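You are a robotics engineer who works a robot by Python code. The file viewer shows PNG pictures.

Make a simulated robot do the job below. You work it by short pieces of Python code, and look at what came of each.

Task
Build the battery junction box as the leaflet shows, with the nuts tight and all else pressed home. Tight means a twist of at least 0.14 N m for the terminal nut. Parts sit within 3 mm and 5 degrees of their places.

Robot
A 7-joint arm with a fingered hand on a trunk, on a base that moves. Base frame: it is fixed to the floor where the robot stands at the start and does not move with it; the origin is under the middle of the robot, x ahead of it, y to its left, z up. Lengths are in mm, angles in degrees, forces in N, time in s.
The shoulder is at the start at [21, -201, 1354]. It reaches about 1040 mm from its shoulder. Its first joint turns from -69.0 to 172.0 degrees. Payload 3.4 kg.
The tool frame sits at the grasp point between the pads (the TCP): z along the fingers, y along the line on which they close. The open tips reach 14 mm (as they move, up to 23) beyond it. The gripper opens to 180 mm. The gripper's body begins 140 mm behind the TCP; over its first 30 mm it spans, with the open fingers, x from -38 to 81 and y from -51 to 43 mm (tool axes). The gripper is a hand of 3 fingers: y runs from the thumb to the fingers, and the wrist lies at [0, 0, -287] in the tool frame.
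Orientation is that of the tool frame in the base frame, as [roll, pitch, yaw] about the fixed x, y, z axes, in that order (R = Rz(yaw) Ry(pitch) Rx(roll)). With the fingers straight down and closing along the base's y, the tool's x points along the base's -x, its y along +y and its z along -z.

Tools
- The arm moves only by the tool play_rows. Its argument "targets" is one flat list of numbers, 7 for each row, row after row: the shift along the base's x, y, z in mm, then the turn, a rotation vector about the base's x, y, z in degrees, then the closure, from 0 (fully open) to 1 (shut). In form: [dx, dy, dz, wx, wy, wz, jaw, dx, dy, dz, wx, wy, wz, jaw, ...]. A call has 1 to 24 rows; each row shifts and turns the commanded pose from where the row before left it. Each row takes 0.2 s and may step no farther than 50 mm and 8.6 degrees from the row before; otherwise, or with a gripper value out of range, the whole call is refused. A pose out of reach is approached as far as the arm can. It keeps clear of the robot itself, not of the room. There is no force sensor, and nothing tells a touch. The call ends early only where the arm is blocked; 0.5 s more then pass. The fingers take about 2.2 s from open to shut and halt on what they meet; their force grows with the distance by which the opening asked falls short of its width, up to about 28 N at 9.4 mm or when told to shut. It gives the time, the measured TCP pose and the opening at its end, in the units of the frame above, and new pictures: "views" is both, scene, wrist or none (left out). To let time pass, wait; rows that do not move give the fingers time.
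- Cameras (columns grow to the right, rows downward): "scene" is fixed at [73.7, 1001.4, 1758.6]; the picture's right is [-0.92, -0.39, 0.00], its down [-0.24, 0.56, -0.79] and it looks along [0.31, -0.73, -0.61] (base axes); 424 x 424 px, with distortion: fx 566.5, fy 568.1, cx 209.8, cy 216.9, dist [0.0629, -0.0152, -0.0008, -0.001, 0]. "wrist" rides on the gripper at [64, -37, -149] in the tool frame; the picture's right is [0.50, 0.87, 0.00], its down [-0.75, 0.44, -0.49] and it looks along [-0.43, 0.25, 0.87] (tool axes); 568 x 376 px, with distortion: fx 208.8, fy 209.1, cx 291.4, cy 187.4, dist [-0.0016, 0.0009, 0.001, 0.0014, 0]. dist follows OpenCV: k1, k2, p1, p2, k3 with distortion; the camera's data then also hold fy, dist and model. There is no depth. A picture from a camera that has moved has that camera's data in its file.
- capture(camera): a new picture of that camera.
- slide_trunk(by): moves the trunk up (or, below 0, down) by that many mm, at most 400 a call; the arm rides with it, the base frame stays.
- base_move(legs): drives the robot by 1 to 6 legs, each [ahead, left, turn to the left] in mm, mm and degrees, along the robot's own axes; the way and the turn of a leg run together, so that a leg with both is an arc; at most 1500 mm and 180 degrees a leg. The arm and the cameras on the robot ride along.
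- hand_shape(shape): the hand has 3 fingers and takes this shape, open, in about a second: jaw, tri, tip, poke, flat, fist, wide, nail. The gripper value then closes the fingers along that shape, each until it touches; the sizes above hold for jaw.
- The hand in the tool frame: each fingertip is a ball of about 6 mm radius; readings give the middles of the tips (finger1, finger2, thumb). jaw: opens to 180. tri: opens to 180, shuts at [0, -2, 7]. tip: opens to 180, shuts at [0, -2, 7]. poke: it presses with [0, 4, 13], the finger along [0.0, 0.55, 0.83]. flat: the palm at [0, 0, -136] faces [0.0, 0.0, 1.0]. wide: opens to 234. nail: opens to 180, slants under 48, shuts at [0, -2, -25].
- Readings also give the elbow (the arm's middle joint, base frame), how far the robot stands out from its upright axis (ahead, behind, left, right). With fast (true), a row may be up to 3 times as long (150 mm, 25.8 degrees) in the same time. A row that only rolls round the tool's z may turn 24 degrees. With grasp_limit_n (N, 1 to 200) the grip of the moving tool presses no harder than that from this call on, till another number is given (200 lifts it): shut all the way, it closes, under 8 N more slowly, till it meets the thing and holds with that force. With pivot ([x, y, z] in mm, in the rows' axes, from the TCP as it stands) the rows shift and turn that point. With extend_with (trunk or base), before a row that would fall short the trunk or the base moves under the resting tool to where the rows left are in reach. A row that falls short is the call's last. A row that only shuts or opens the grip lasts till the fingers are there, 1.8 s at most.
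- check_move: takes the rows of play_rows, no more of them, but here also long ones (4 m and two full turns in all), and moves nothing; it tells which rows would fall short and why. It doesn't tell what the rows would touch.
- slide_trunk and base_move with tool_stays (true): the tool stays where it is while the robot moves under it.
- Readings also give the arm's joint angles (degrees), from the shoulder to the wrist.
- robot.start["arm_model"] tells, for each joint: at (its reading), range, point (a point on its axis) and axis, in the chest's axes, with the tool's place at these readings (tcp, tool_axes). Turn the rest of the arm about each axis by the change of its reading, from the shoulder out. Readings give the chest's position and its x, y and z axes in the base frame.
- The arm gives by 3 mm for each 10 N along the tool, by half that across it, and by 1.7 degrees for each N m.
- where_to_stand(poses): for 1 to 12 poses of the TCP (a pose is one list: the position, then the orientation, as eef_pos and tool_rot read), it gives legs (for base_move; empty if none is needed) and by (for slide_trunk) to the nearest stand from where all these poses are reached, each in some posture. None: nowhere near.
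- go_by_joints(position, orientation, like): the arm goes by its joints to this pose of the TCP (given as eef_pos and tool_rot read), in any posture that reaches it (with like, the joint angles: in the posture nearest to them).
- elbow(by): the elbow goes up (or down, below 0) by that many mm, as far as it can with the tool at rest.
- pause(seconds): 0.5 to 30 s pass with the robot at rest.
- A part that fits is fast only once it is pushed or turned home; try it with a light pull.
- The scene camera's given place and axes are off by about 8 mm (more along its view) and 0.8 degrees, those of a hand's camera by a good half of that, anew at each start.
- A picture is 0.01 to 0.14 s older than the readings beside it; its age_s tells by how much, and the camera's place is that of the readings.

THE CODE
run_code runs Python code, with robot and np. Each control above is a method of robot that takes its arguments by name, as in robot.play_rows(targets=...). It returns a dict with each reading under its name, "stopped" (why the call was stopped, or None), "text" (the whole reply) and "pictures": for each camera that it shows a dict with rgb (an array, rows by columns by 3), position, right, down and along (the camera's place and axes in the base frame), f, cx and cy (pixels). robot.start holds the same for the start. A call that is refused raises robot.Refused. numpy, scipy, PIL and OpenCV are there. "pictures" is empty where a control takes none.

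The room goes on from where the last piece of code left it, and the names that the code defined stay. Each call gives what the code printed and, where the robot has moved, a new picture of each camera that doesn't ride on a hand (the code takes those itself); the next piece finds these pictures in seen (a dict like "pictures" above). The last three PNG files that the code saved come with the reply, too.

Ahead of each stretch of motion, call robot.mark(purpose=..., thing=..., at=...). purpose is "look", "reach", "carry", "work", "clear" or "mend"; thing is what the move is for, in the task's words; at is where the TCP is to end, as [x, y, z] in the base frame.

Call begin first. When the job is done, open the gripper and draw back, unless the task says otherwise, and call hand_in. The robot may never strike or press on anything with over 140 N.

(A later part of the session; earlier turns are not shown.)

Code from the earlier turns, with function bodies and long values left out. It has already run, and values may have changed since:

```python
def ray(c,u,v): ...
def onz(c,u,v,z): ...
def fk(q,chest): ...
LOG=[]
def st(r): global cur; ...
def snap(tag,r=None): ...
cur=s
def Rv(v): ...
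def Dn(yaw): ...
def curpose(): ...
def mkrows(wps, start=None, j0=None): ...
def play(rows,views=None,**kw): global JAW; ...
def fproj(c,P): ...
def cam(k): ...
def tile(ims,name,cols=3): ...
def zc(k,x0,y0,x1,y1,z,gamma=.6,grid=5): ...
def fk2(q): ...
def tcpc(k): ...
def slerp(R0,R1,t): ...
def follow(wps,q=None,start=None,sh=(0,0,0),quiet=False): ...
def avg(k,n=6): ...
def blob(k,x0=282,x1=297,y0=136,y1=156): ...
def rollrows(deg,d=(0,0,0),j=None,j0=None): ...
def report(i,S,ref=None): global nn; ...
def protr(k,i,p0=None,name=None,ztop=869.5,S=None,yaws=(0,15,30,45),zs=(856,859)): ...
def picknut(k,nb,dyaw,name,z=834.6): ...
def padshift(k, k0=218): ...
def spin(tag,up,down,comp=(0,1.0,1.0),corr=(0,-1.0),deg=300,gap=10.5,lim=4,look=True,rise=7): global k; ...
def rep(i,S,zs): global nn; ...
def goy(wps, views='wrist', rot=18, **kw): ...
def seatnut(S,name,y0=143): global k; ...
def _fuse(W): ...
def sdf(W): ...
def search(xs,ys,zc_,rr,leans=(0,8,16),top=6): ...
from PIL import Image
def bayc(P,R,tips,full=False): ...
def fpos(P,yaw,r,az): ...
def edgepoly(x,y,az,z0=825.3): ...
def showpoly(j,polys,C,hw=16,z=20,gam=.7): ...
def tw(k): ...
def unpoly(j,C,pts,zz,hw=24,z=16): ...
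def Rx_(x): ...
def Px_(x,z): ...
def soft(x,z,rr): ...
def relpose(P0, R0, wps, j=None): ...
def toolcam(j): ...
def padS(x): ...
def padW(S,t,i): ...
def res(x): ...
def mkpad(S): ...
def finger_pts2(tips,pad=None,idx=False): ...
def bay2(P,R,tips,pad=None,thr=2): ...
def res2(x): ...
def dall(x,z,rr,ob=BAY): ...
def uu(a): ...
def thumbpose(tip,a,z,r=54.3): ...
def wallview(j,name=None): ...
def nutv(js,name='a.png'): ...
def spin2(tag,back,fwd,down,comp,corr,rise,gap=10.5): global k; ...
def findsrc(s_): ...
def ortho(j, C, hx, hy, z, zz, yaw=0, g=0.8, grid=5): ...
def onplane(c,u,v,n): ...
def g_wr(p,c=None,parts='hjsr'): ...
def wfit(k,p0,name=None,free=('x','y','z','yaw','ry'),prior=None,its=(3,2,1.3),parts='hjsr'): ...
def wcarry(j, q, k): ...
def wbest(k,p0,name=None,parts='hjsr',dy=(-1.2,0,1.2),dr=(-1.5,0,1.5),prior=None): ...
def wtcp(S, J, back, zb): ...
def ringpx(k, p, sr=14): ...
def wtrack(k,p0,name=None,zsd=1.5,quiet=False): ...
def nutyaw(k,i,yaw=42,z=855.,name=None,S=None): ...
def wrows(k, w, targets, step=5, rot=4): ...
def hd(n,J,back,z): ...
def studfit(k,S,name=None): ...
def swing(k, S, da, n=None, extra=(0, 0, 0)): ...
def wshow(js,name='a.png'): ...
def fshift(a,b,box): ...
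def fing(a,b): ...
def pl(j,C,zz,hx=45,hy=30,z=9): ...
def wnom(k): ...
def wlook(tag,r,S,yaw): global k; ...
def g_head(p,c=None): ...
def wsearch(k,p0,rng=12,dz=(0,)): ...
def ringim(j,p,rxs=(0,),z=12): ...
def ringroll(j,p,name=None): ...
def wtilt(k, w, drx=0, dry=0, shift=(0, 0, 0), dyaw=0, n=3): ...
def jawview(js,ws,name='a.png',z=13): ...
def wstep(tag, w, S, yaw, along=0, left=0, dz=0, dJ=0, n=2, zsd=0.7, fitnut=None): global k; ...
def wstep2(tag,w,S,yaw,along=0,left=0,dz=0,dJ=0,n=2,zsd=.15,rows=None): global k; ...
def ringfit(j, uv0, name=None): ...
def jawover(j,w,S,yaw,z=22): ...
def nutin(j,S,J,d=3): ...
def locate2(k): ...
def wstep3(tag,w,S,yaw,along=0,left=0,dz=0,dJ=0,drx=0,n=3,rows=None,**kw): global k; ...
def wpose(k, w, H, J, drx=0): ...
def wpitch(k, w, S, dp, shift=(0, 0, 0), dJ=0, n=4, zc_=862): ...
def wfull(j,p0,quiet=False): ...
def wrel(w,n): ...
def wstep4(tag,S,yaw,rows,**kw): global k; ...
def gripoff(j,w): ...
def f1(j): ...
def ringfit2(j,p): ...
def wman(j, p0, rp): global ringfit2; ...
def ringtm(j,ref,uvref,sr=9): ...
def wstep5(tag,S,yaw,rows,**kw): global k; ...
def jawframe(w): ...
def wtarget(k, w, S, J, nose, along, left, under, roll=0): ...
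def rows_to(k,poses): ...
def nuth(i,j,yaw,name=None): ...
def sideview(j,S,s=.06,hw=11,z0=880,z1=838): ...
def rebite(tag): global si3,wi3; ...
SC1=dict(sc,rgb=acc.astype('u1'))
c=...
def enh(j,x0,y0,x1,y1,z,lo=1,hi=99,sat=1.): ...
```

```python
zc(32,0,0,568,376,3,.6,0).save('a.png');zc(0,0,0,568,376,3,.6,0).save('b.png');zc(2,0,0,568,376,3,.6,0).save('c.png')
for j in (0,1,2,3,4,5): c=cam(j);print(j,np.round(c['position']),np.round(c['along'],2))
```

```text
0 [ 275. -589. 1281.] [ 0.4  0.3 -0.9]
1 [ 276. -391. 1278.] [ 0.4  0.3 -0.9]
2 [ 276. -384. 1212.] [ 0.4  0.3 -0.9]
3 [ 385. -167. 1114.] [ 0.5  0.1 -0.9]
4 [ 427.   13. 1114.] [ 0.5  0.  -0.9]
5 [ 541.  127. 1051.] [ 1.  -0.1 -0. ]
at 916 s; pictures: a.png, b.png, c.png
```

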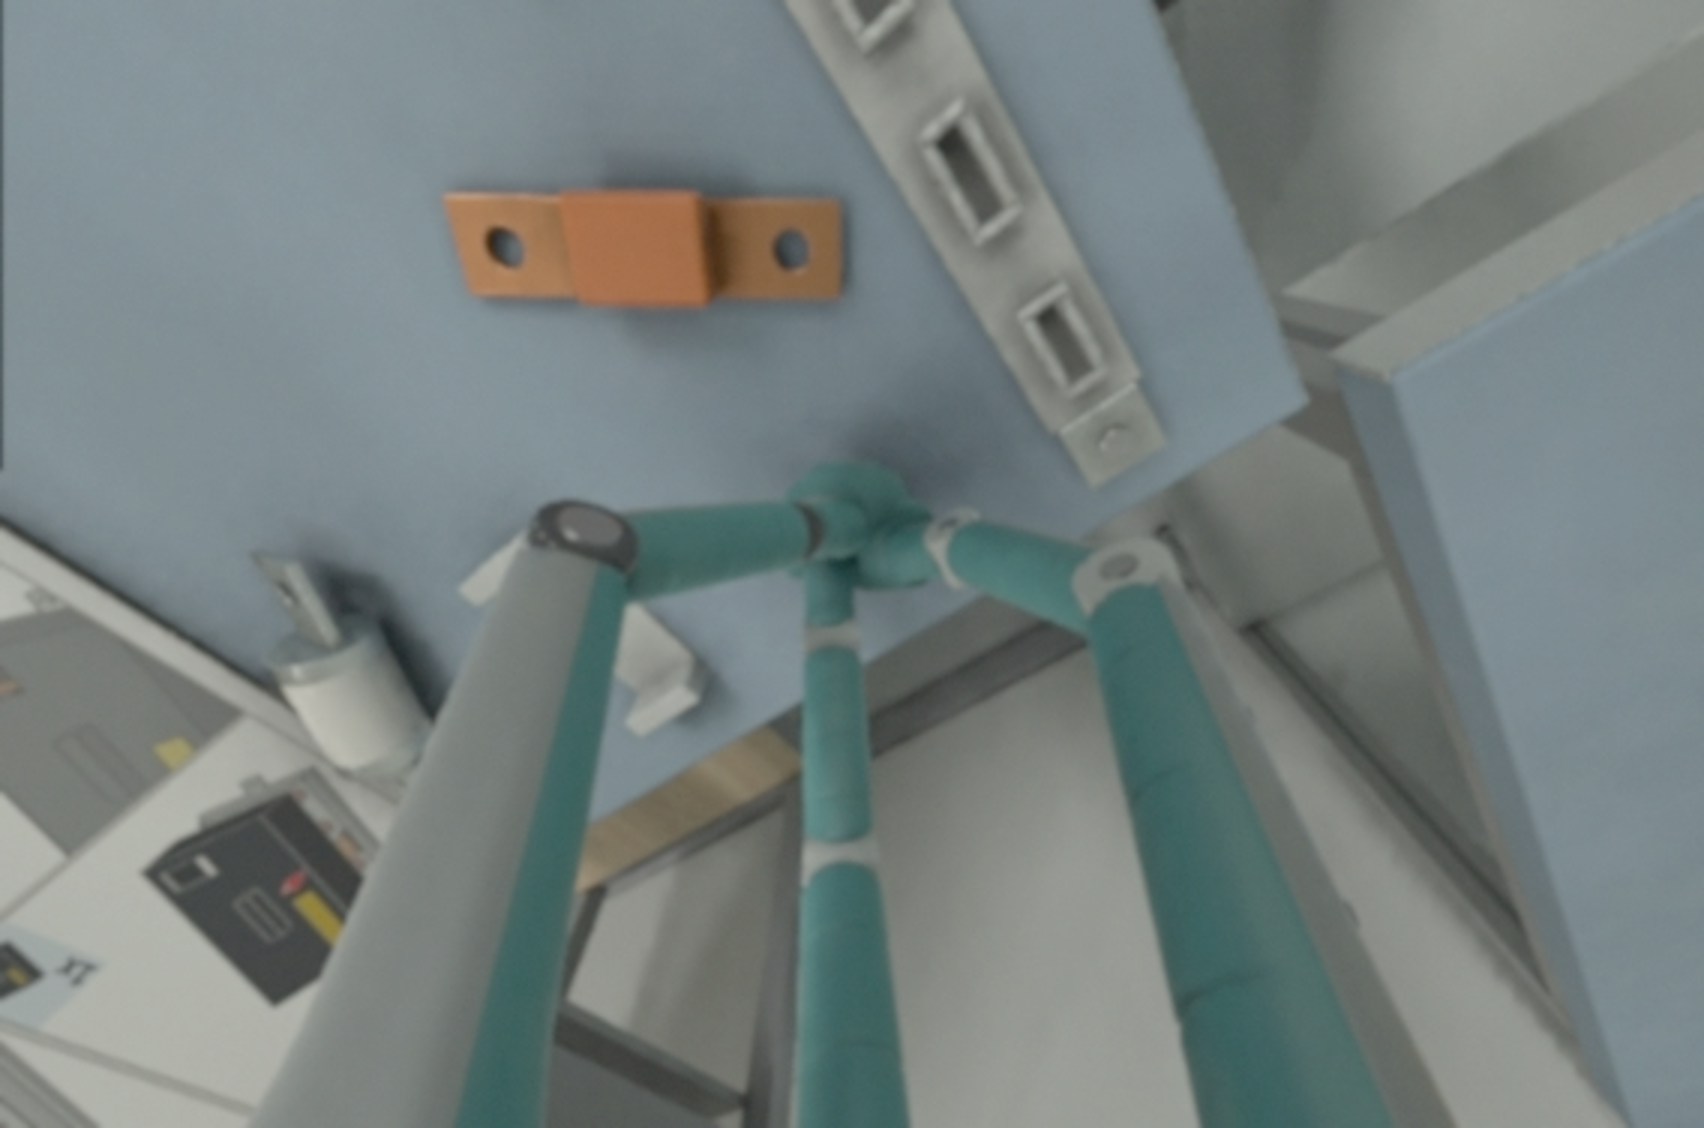

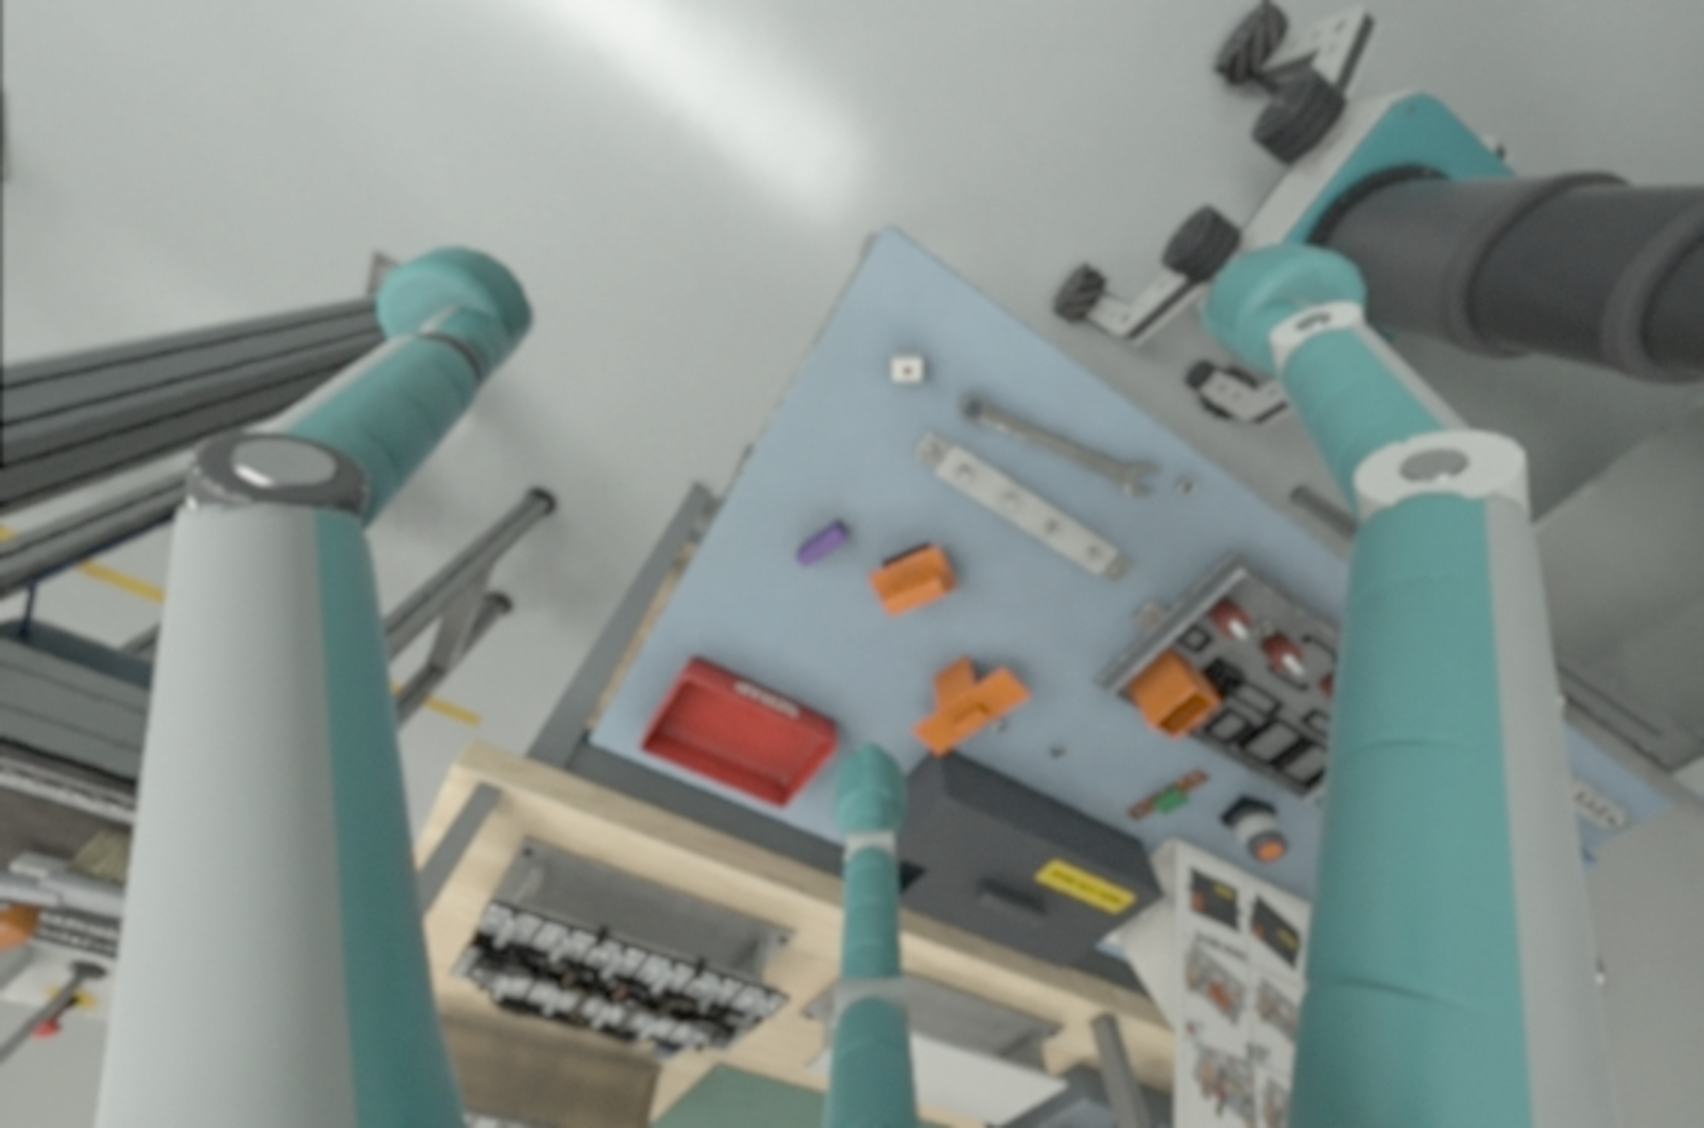

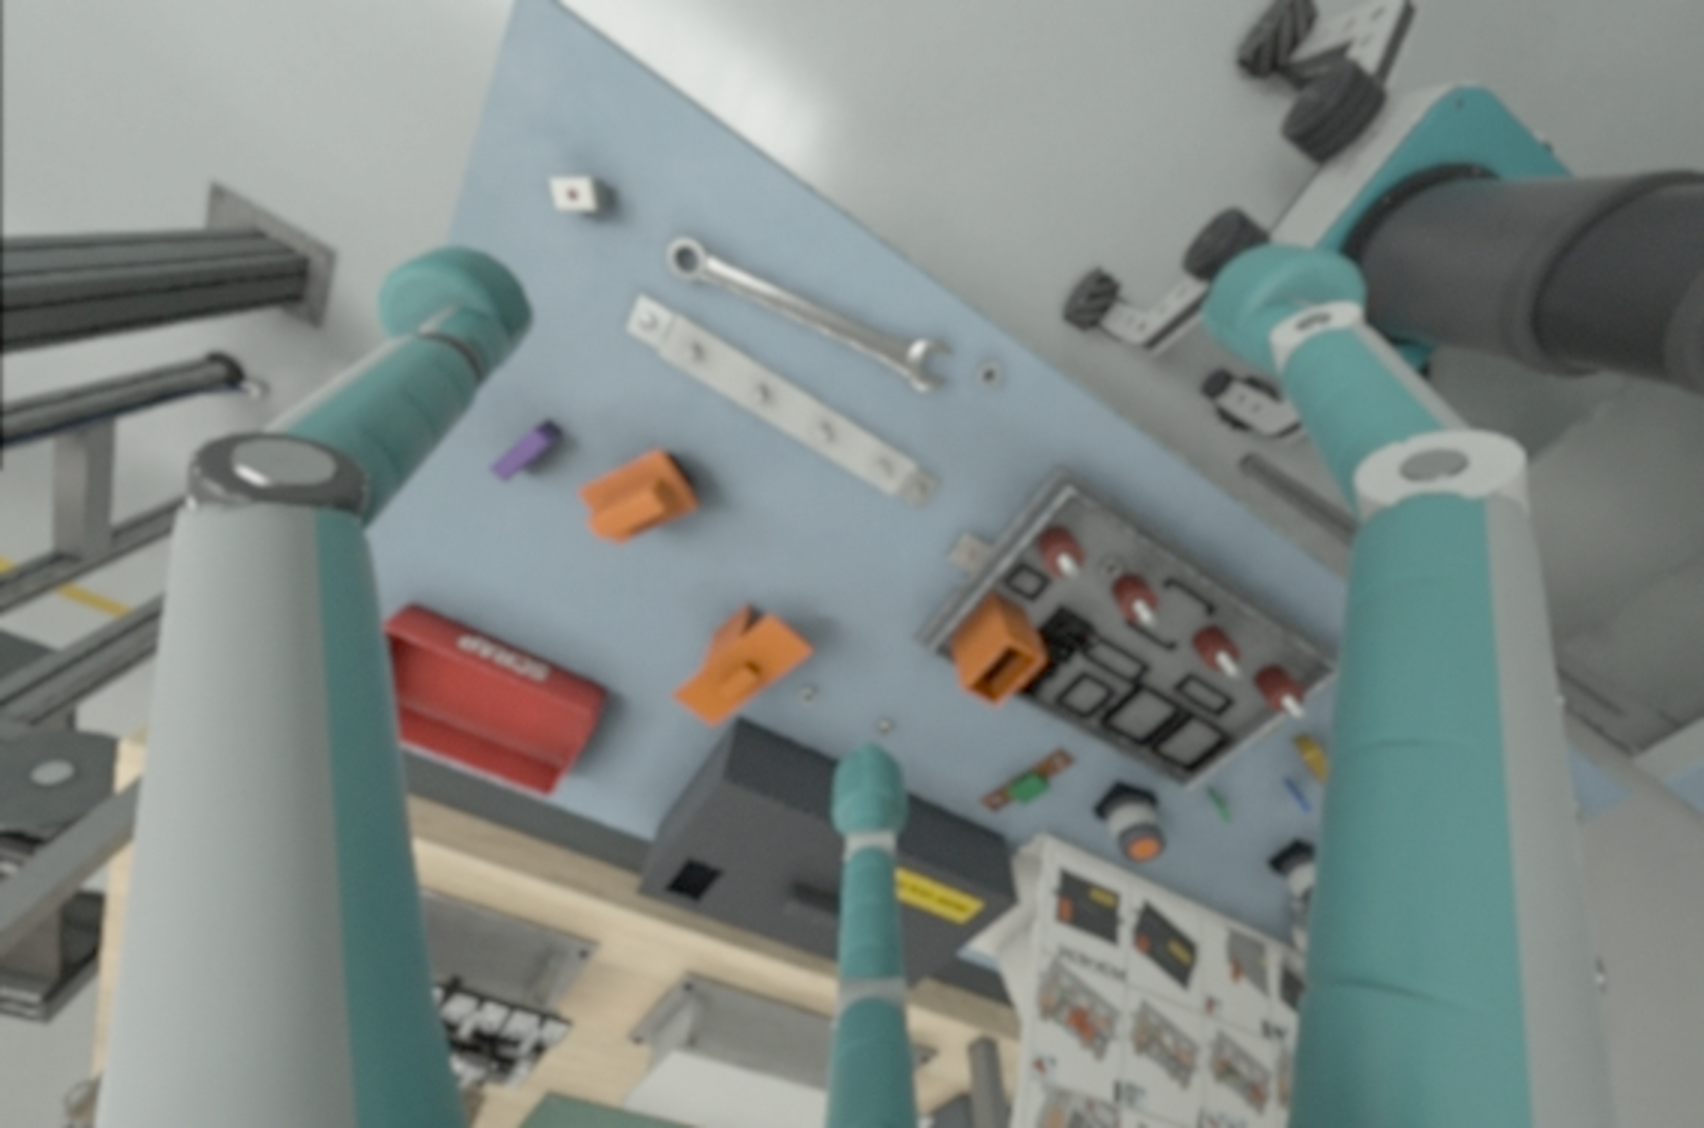

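```python
c=cam(39)
def P3(j,u,v,z,s=3): return onz(cam(j),u/s-.33,v/s-.33,z).round()
print('relay',[onz(c,322.8,217.3,z).round() for z in (0,14,16)])
print('table legs',P3(39,1240,437,0),P3(39,968,574,0),P3(39,135,455,0))
print('bench front-left leg',P3(39,1072,618,0),'back-left leg',P3(39,921,676,0),'right leg?',P3(39,45,525,0),P3(39,147,688,0))
print('wall foot',P3(39,1340,530,0),P3(39,1100,622,0),P3(39,1010,655,0))
print('34: bench leg',P3(34,772,465,0),'wall',P3(34,800,520,0),P3(34,1120,360,0),'side table leg',P3(34,1130,325,0))
print('35: bench leg',P3(35,1318,185,0),'table legs',P3(35,775,260,0),P3(35,1005,420,0),'side leg',P3(35,748,175,0))
for z in (100,130,160,200): print(z,'shelf corner 34',P3(34,765,540,z),P3(34,610,380,z),'back',P3(34,545,650,z),P3(34,385,550,z),'| 35',P3(35,1438,182,z),P3(35,1012,622,z),'back',P3(35,1695,455,z),P3(35,1270,795,z))
print(robot.start['arm_model'])
```

```text
relay [array([1329.,  895.,    0.]), array([1280.,  842.,   14.]), array([1274.,  835.,   16.])]
table legs [371. 427.   0.] [837. 399.   0.] [ 780. -566.    0.]
bench front-left leg [1023.  960.    0.] back-left leg [1581.  931.    0.] right leg? [ 924. -641.    0.] [1480. -671.    0.]
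wall foot [ 462. 1103.    0.] [1042. 1111.    0.] [1354. 1096.    0.]
34: bench leg [1021.  925.    0.] wall [1070. 1075.    0.] [ 343. 1121.    0.] side table leg [ 306. 1066.    0.]
35: bench leg [1019.  928.    0.] table legs [382. 444.   0.] [833. 418.   0.] side leg [301. 524.   0.]
100 shelf corner 34 [1105. 1013.  100.] [1072.  585.  100.] back [1799.  969.  100.] [1773.  564.  100.] | 35 [1100.  976.  100.] [1038.  129.  100.] back [1789.  944.  100.] [1819.   37.  100.]
130 shelf corner 34 [1084.  994.  130.] [1052.  580.  130.] back [1756.  952.  130.] [1732.  560.  130.] | 35 [1080.  964.  130.] [1021.  143.  130.] back [1748.  933.  130.] [1777.   54.  130.]
160 shelf corner 34 [1063.  976.  160.] [1033.  574.  160.] back [1714.  934.  160.] [1691.  555.  160.] | 35 [1061.  952.  160.] [1003.  157.  160.] back [1706.  922.  160.] [1735.   72.  160.]
200 shelf corner 34 [1035.  951.  200.] [1006.  567.  200.] back [1658.  912.  200.] [1636.  548.  200.] | 35 [1034.  935.  200.] [979. 176. 200.] back [1652.  907.  200.] [1679.   94.  200.]
{'at': [66.73, 103.72, -58.33, 123.05, 98.99, -94.49, -68.87], 'range': [[-66.0, 170.0], [-23.0, 147.0], [-147.0, 147.0], [2.0, 144.0], [-164.0, 164.0], [-115.0, 115.0], [-172.0, 172.0]], 'point': [[18.7, -117.5, 1.3], [18.7, -192.4, 1.8], [-6.4, -304.5, 13.3], [-34.1, -572.4, 45.2], [82.6, -561.0, 59.5], [331.0, -535.7, 79.3], [331.3, -536.4, 24.3]], 'axis': [[0.0, -1.0, 0.0063], [-0.3942, -0.0058, -0.919], [-0.218, -0.9709, 0.0996], [-0.1332, 0.1307, 0.9824], [0.9293, 0.361, 0.078], [0.3611, -0.9324, 0.014], [0.0047, -0.0132, -0.9999]], 'slides': [False, False, False, False, False, False, False], 'tcp': [332.4, -539.5, -207.9], 'tool_axes': [[-1.0, -0.0006, -0.0047], [-0.0006, 0.9999, -0.0132], [0.0047, -0.0132, -0.9999]]}
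at 916 s; pictures: none, as the robot has not moved
```

```python
c=cam(39);A=np.array([1021-20,930.]);B=np.array([924-20,-641.]);n=np.r_[(A-B)[1],-(A-B)[0]];n/=np.linalg.norm(n)
def onfront(c,u,v):
    d=ray(c,u,v);o=np.array(c['position']);t=((A-o[:2])@n)/(d[:2]@n);return (o+t*d).round()
for u,v in ((420,705),(600,699),(800,692),(940,687),(1060,685)): print('rail low edge',onfront(c,u/3-.33,v/3-.33))
c=cam(35)
for u,v in ((1395,185),(1200,395),(1012,595),(1438,182),(1225,415),(1020,622)): print('35',onfront(c,u/3-.33,v/3-.33))
# arm: shoulder to wrist
best=0
for q4 in (2,5,10,15,20,30):
    P_,R_,pts=fk(np.array([0,0,0,q4,0,0,0.]),np.zeros(3));W=P_-287*R_[:,2];print(q4,np.round(W),np.round(pts[1]),np.linalg.norm(W-pts[1]).round(1),np.round(pts[3]))
for kk,t in findsrc("'low1'")[:1]+findsrc("'low2'")[:1]: print(t)
tile([enh(39,120,195,420,275,6)],'a.png',1)
```

```text
rail low edge [ 921. -370.  169.]
rail low edge [ 932. -194.  169.]
rail low edge [949.  95. 169.]
rail low edge [968. 402. 168.]
rail low edge [992. 790. 172.]
35 [1000.  912.  190.]
35 [981. 612. 190.]
35 [957. 212. 183.]
35 [1000.  914.  253.]
35 [981. 607. 269.]
35 [957. 209. 257.]
2 [  32. -263. -739.] [  19. -192.    2.] 744.1 [  51. -195. -383.]
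5 [  51. -263. -739.] [  19. -192.    2.] 745.2 [  51. -195. -383.]
10 [  82. -263. -738.] [  19. -192.    2.] 745.9 [  51. -195. -383.]
15 [ 112. -263. -734.] [  19. -192.    2.] 745.2 [  51. -195. -383.]
20 [ 143. -263. -727.] [  19. -192.    2.] 743.1 [  51. -195. -383.]
30 [ 201. -263. -706.] [  19. -192.    2.] 734.6 [  51. -195. -383.]

r=robot.slide_trunk(by=-385);st(r);print(r['elbow'],r['chest position'],r['trunk travel left (down, up)']);c=snap('low1');show(c);enh(c,'a.png')


R_=Rz(48)@Rv([0,-40,0])@Dn(135);w_=[([140,-410,400],Rz(45)@Rv([0,-15,0])@Dn(141),0,49),([250,-310,275],R_,0,49)]
chk2(w_)
robot.mark(purpose='mend',thing='blue relay',at=[250,-310,275])
r=go(w_,'wrist');c=snap('low2',r);print(r['elbow']);enh(c,'a.png')
tile([zc(satc(cam(-1),3),200,170,420,270,6,.45,0),zc(blue_map(cam(-1)),200,170,420,270,6,1,0)],'b.png',1)
print(fproj(cam(-1),[[1000,1070,10],[1300,1070,10],[1600,1070,10],[2000,1070,10],[1100,800,10],[1600,600,10]]))
at 916 s; pictures: a.png
```

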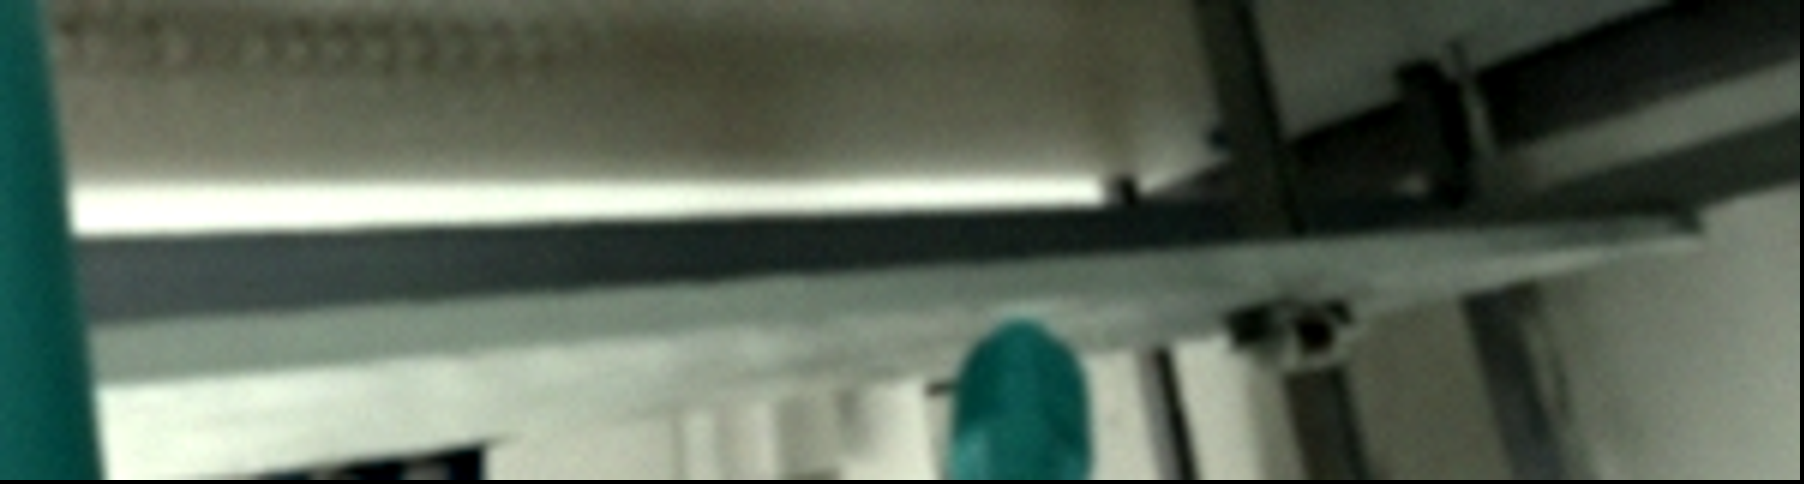

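```python
robot.mark(purpose="mend",thing="wrench",at=[82,-76,390])
r=robot.base_move(legs=[[-110,0,0]]);st(r);print(r['robot x, y, heading'],r['stands out'])
r=robot.slide_trunk(by=-400);st(r);print(r['trunk travel left (down, up)'],r['chest position'])
r=robot.slide_trunk(by=max(-400,r['trunk travel left (down, up)'][0]));st(r);print(r['text'])
r=robot.capture(camera='wrist');snap('trunk low',r);k=len(LOG)-1;avg(k,5);zc(k,0,0,568,376,3,.7,0).save('a.png')
```

```text
t 917.3 pos [79.1, -75.6, 887.5] rot [164.5, -9.7, -85.1] gap 71.5 stop None q [65.5, 42.9, -107.7, 135.2, 68.4, -89.2, -86.0]
   tips [[36.5, 20.8, 6.4], [-37.0, 20.4, 6.5], [0.2, -41.7, 6.0]]
[-179.1, 68.5, 0.3] [380.0, 287.0, 268.0, 522.0]
t 922.7 pos [46.5, -75.4, 464.8] rot [155.9, -9.2, -83.9] gap 71.5 stop None q [63.3, 45.6, -100.2, 143.9, 59.1, -99.0, -80.9]
   tips [[36.5, 20.8, 6.4], [-37.0, 20.4, 6.5], [0.2, -41.7, 6.0]]
[-100.0, 443.0] [-64.8, 64.0, 993.3]
t 924.4 pos [16.3, -75.2, 379.5] rot [149.4, -8.6, -82.8] gap 71.5 stop None q [39.5, 42.7, -75.9, 144.1, 49.4, -115.6, -90.4]
   tips [[36.5, 20.8, 6.4], [-37.0, 20.4, 6.5], [0.2, -41.7, 6.0]]
time: 924.4
eef_pos: [16.3, -75.2, 379.5]
tool_rot: [149.4, -8.6, -82.8]
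finger_gap: 71.5
shape: nail
fingertips: [[36.5, 20.8, 6.4], [-37.0, 20.4, 6.5], [0.2, -41.7, 6.0]]
joint angles: [39.5, 42.7, -75.9, 144.1, 49.4, -115.6, -90.4]
elbow: [49.7, -370.5, 606.6]
out of reach, approached as far as the arm can: row 1 (row 1: the arm would meet the robot's body; short by 23.0 mm and 0.0 degrees)
trunk travel left (down, up): [-23.0, 519.0]
robot x, y, heading: [-178.8, 68.4, 0.3]
stands out: [526.0, 286.0, 268.0, 516.0]
chest position: [-20.4, 65.1, 916.7]
chest axes: [[0.8564, 0.0074, -0.5163], [-0.0063, 1.0, 0.0039], [0.5163, -0.0001, 0.8564]]
the hand was carried 29.0 mm aside
pic 498 trunk low [ 128.  -109.2  496.2]
at 924 s; pictures: scene, a.png
```

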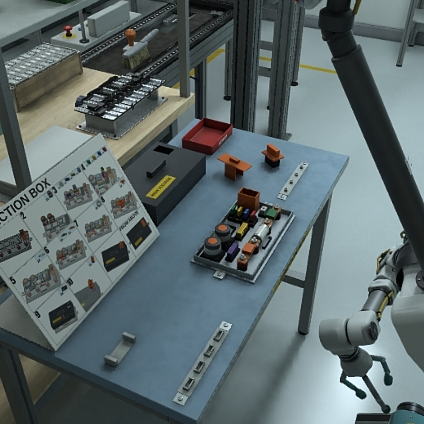

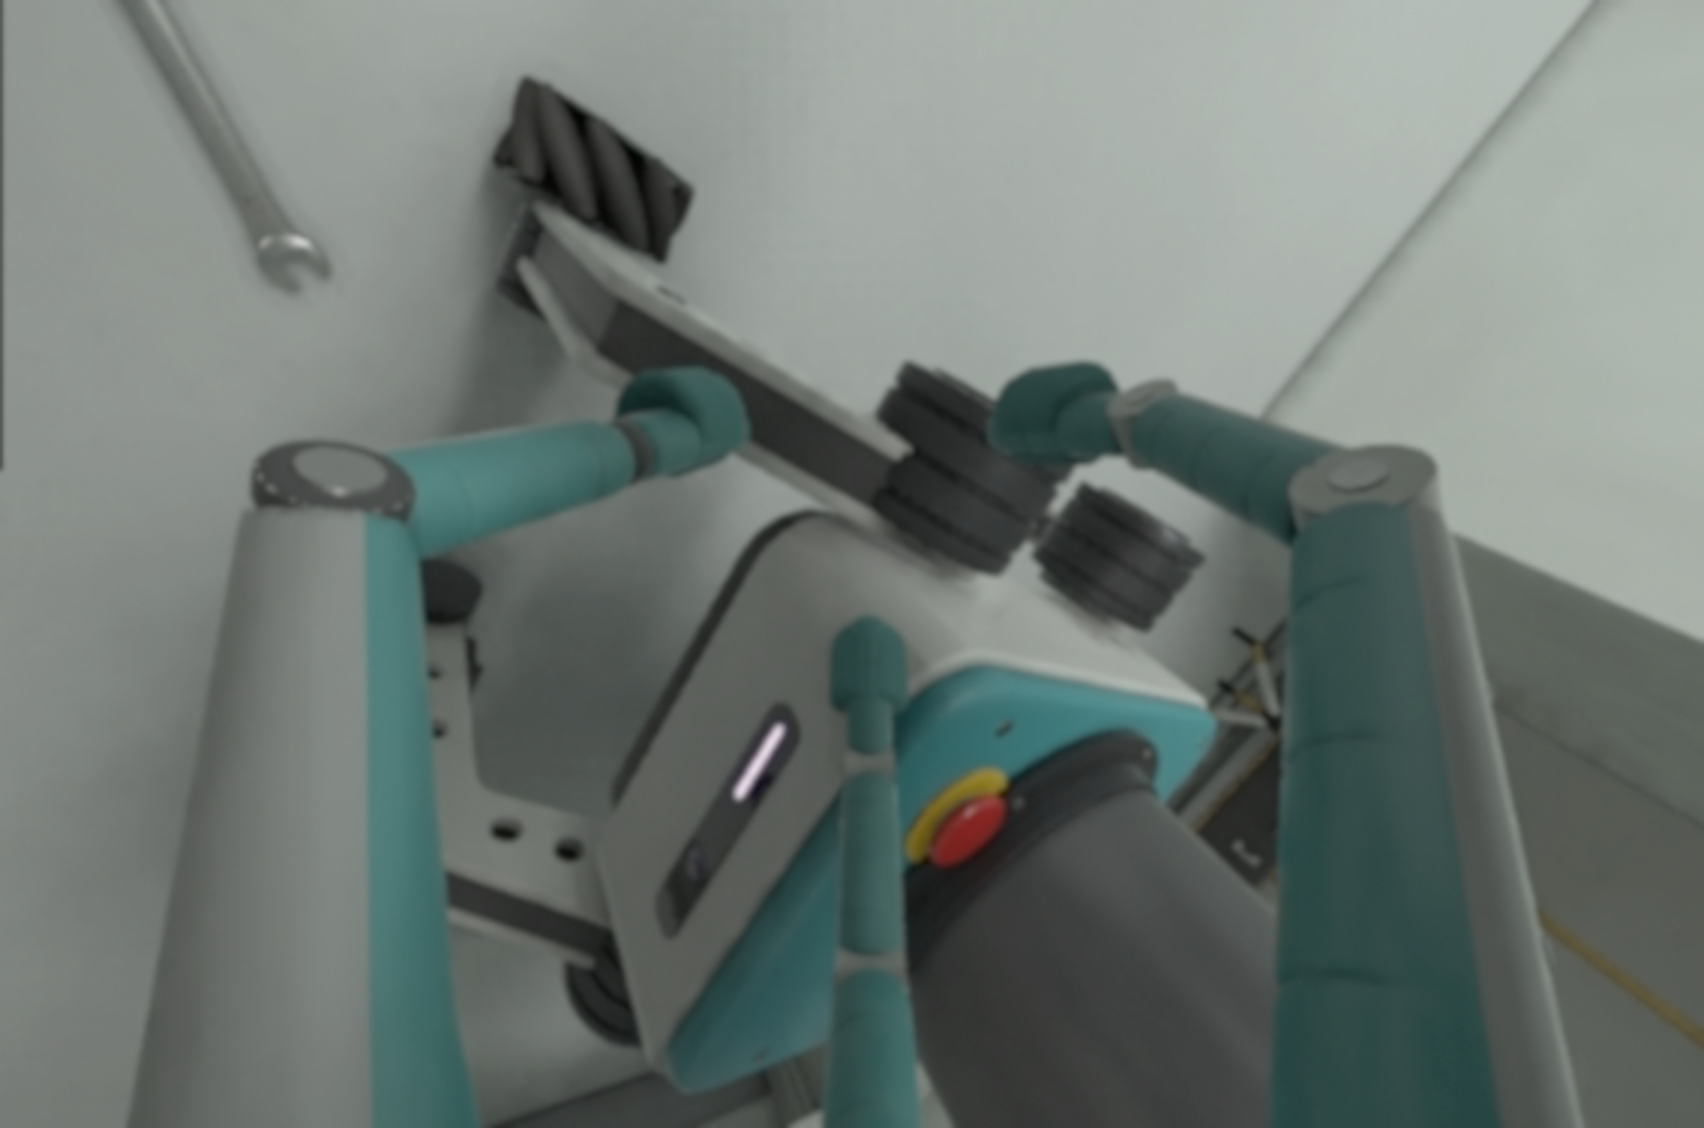

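```python
c=cam(k);print('head',onz(c,97.5,88,4).round(1),onz(c,45,0,4).round(1))
def fakecam(P,R):
    c0=cam(k);P0,R0=tcpc(k);T=R@R0.T;return dict(c0,position=P+T@(np.array(c0['position'])-P0),right=T@c0['right'],down=T@c0['down'],along=T@c0['along'])
REL_=np.array([1270,830,15.]);refs=np.array([REL_,[1021,930,0],[1570,915,0],[1540,400,0],[837,405,0]])
for yaw in (-83,-110,-130):
  for taz in (38,10,-20):
    for tilt in (30,45):
        R_=Rv(np.r_[uu(taz+90)*-tilt,0])@Dn(yaw);P_=np.array([290,0,130.]);f=fakecam(P_,R_);print(yaw,taz,tilt,np.round(R_[:,2],2),np.round(f['position']),fproj(f,refs).round().astype(int).tolist(),follow([('l',P_,R_)],quiet=True).round())
follow([('hover',np.array([186,-51,60.]),Dn(-110)),('pick',np.array([186,-51,-17.]),Dn(-110))])
```

```text
head [138.3  10.3   4. ] [209.1 -72.9   4. ]
-83 38 30 [ 0.4  0.3 -0.9] [275. -99. 255.] [[25, 108], [75, 166], [-8, 74], [-86, -91], [89, 94]] [ 30.  37. -70.  90. -15. -32. -99.]
-83 38 45 [ 0.6  0.4 -0.7] [ 251. -118.  232.] [[125, 99], [152, 148], [108, 72], [76, -48], [164, 89]] [ 10.  24. -39.  78. -42.  -3. -99.]
-83 10 30 [ 0.5  0.1 -0.9] [256. -68. 271.] [[5, 139], [42, 200], [-21, 107], [-39, -27], [81, 125]] [ 38.  33. -85.  88. -26. -51. -84.]
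-83 10 45 [ 0.7  0.1 -0.7] [222. -74. 255.] [[104, 144], [117, 195], [95, 120], [105, 29], [152, 135]] [ 37.  32. -90.  77. -54. -51. -58.]
-83 -20 30 [ 0.5 -0.2 -0.9] [256. -27. 285.] [[-124, 172], [-81, 254], [-159, 132], [-128, -15], [11, 151]] [ 46.  25. -97.  85. -16. -73. -85.]
-83 -20 45 [ 0.7 -0.2 -0.7] [220. -14. 274.] [[-21, 184], [-21, 256], [-29, 155], [29, 59], [73, 170]] [  46.   19. -106.   73.  -28.  -80.  -72.]
-110 38 30 [ 0.4  0.3 -0.9] [ 249. -110.  239.] [[112, 205], [159, 234], [86, 191], [10, 108], [142, 176]] [ 23.  33. -60.  91. -11. -32. -85.]
-110 38 45 [ 0.6  0.4 -0.7] [ 229. -125.  210.] [[170, 166], [205, 196], [151, 151], [96, 76], [190, 145]] [  9.  23. -38.  81. -24.  -6. -92.]
-110 10 30 [ 0.5  0.1 -0.9] [231. -81. 256.] [[110, 233], [148, 269], [88, 217], [45, 133], [146, 202]] [ 30.  31. -74.  88. -28. -49. -66.]
-110 10 45 [ 0.7  0.1 -0.7] [201. -86. 233.] [[170, 208], [195, 244], [158, 192], [135, 120], [197, 185]] [ 28.  30. -76.  76. -60. -45. -37.]
-110 -20 30 [ 0.5 -0.2 -0.9] [230. -42. 273.] [[55, 285], [95, 332], [32, 266], [11, 168], [112, 241]] [ 39.  24. -87.  84. -20. -71. -65.]
-110 -20 45 [ 0.7 -0.2 -0.7] [196. -29. 257.] [[108, 272], [127, 323], [97, 253], [101, 169], [155, 238]] [ 39.  19. -95.  72. -35. -77. -50.]
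-130 38 30 [ 0.4  0.3 -0.9] [ 227. -108.  230.] [[174, 245], [218, 259], [152, 239], [81, 190], [187, 213]] [ 19.  30. -53.  92.  -7. -33. -74.]
-130 38 45 [ 0.6  0.4 -0.7] [ 209. -122.  196.] [[209, 197], [246, 214], [191, 189], [131, 141], [218, 173]] [  8.  22. -37.  83. -12.  -8. -86.]
-130 10 30 [ 0.5  0.1 -0.9] [210. -80. 244.] [[179, 269], [218, 292], [160, 260], [109, 201], [197, 234]] [ 24.  28. -65.  88. -29. -47. -53.]
-130 10 45 [ 0.7  0.1 -0.7] [184. -85. 216.] [[221, 234], [251, 260], [207, 223], [171, 167], [235, 207]] [ 21.  27. -64.  75. -65. -39. -22.]
-130 -20 30 [ 0.5 -0.2 -0.9] [209. -43. 262.] [[152, 322], [192, 357], [132, 311], [94, 236], [180, 276]] [ 35.  23. -80.  84. -24. -70. -49.]
-130 -20 45 [ 0.7 -0.2 -0.7] [179. -32. 241.] [[188, 302], [215, 344], [175, 288], [157, 217], [213, 264]] [ 34.  18. -87.  71. -40. -74. -34.]
  hover        [ 34.  31. -75.  87.  12. -58. -89.] err 0.0
  pick         [ 35.  22. -77.  65.  13. -46. -91.] err 0.0
at 924 s; pictures: none, as the robot has not moved
```

```python
for z in (250,300): print('table shelf front',P3(38,470,587,z),P3(38,1185,1025,z))
RL=Rv(np.r_[uu(25+90)*-45,0])@Dn(-130);PL=np.array([290,0,135.])
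w_=[(np.array([170,-55,320.]),slerp(curpose()[1],RL,.45),0.,45),(PL,RL,0.,45)]
rows=mkrows(w_);print(len(rows));ck=robot.check_move(targets=[float(x) for r_ in rows for x in r_]);print(ck['text'][:600])
```

```text
table shelf front [ 525. -554.  250.] [585. 554. 250.]
table shelf front [ 477. -545.  300.] [530. 443. 300.]
11
every row is in reach
fingertips at the last pose, as now bent (base frame): [[265.0, -8.0, 101.0], [295.0, 40.0, 148.0], [321.0, -28.0, 143.0]]
at 924 s; pictures: scene
```

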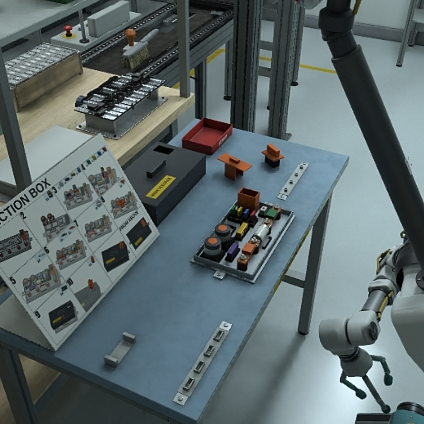

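```python
robot.mark(purpose="mend",thing="wrench",at=PL.tolist())
r=play(rows,'wrist');robot.pause(seconds=.5);r=robot.capture(camera='wrist');st(r);snap('low3',r);k=len(LOG)-1;avg(k,16);print(r['text'])
zc(k,0,0,568,376,3,.6,0).save('a.png');print(fproj(cam(k),refs).round(1));enh(k,150,150,280,260,12,sat=2).save('b.png')
```

```text
t 927.4 pos [288.7, 1.8, 135.9] rot [-157.1, 39.9, -121.2] gap 180.0 stop None q [2.8, 11.5, -27.0, 80.0, -48.0, -7.1, -66.9]
   tips [[84.0, 48.6, 8.3], [-83.9, 47.9, 8.3], [-0.7, -97.8, 6.1]]
Traceback (most recent call last):
  File "code615", line 2, in <module>
    r=play(rows,'wrist');robot.pause(seconds=.5);r=robot.capture(camera='wrist');st(r);snap('low3',r);k=len(LOG)-1;avg(k,16);print(r['text'])
                                                                                 ~~^^^
  File "code7", line 6, in st
    print('t',r['time'],'pos',r['eef_pos'],'rot',r['tool_rot'],'gap',r['finger_gap'],'stop',r['stopped'],'q',r['joint angles'])
              ~^^^^^^^^
KeyError: 'time'
at 928 s; pictures: scene
```

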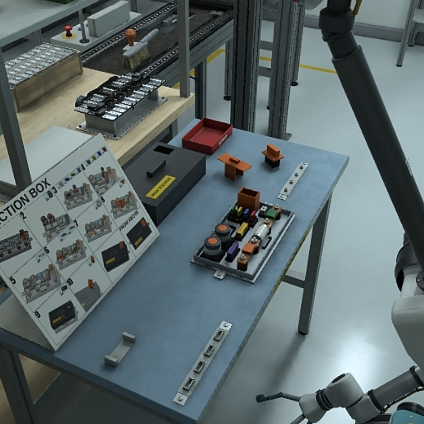

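```python
st(robot.pause(seconds=.5)); print(cur['text'])
snap('low3');k=len(LOG)-1;avg(k,16)
zc(k,0,0,568,376,3,.6,0).save('a.png');print(fproj(cam(k),refs).round(1));enh(k,150,150,280,260,12,sat=2).save('b.png')
```

```text
t 928.4 pos [289.2, 1.9, 136.0] rot [-157.2, 39.8, -121.4] gap 180.0 stop None q [2.8, 11.5, -27.1, 80.1, -47.8, -7.4, -66.9]
   tips [[84.0, 48.6, 8.3], [-83.9, 47.9, 8.3], [-0.7, -97.8, 6.1]]
time: 928.4
eef_pos: [289.2, 1.9, 136.0]
tool_rot: [-157.2, 39.8, -121.4]
finger_gap: 180.0
shape: nail
fingertips: [[84.0, 48.6, 8.3], [-83.9, 47.9, 8.3], [-0.7, -97.8, 6.1]]
joint angles: [2.8, 11.5, -27.1, 80.1, -47.8, -7.4, -66.9]
elbow: [-160.8, -196.7, 558.2]
trunk travel left (down, up): [-23.0, 519.0]
robot x, y, heading: [-178.9, 68.4, 0.3]
stands out: [545.0, 286.0, 268.0, 342.0]
chest position: [-21.6, 66.5, 916.3]
chest axes: [[0.8565, 0.007, -0.5161], [-0.0064, 1.0, 0.0029], [0.5161, 0.0008, 0.8565]]
pic 499 low3 [ 191.6 -109.5  211.7]
[[218.9 208.7]
 [252.4 230.5]
 [203.3 199.5]
 [155.  147.7]
 [229.7 183.5]]
at 928 s; pictures: scene, a.png, b.png
```

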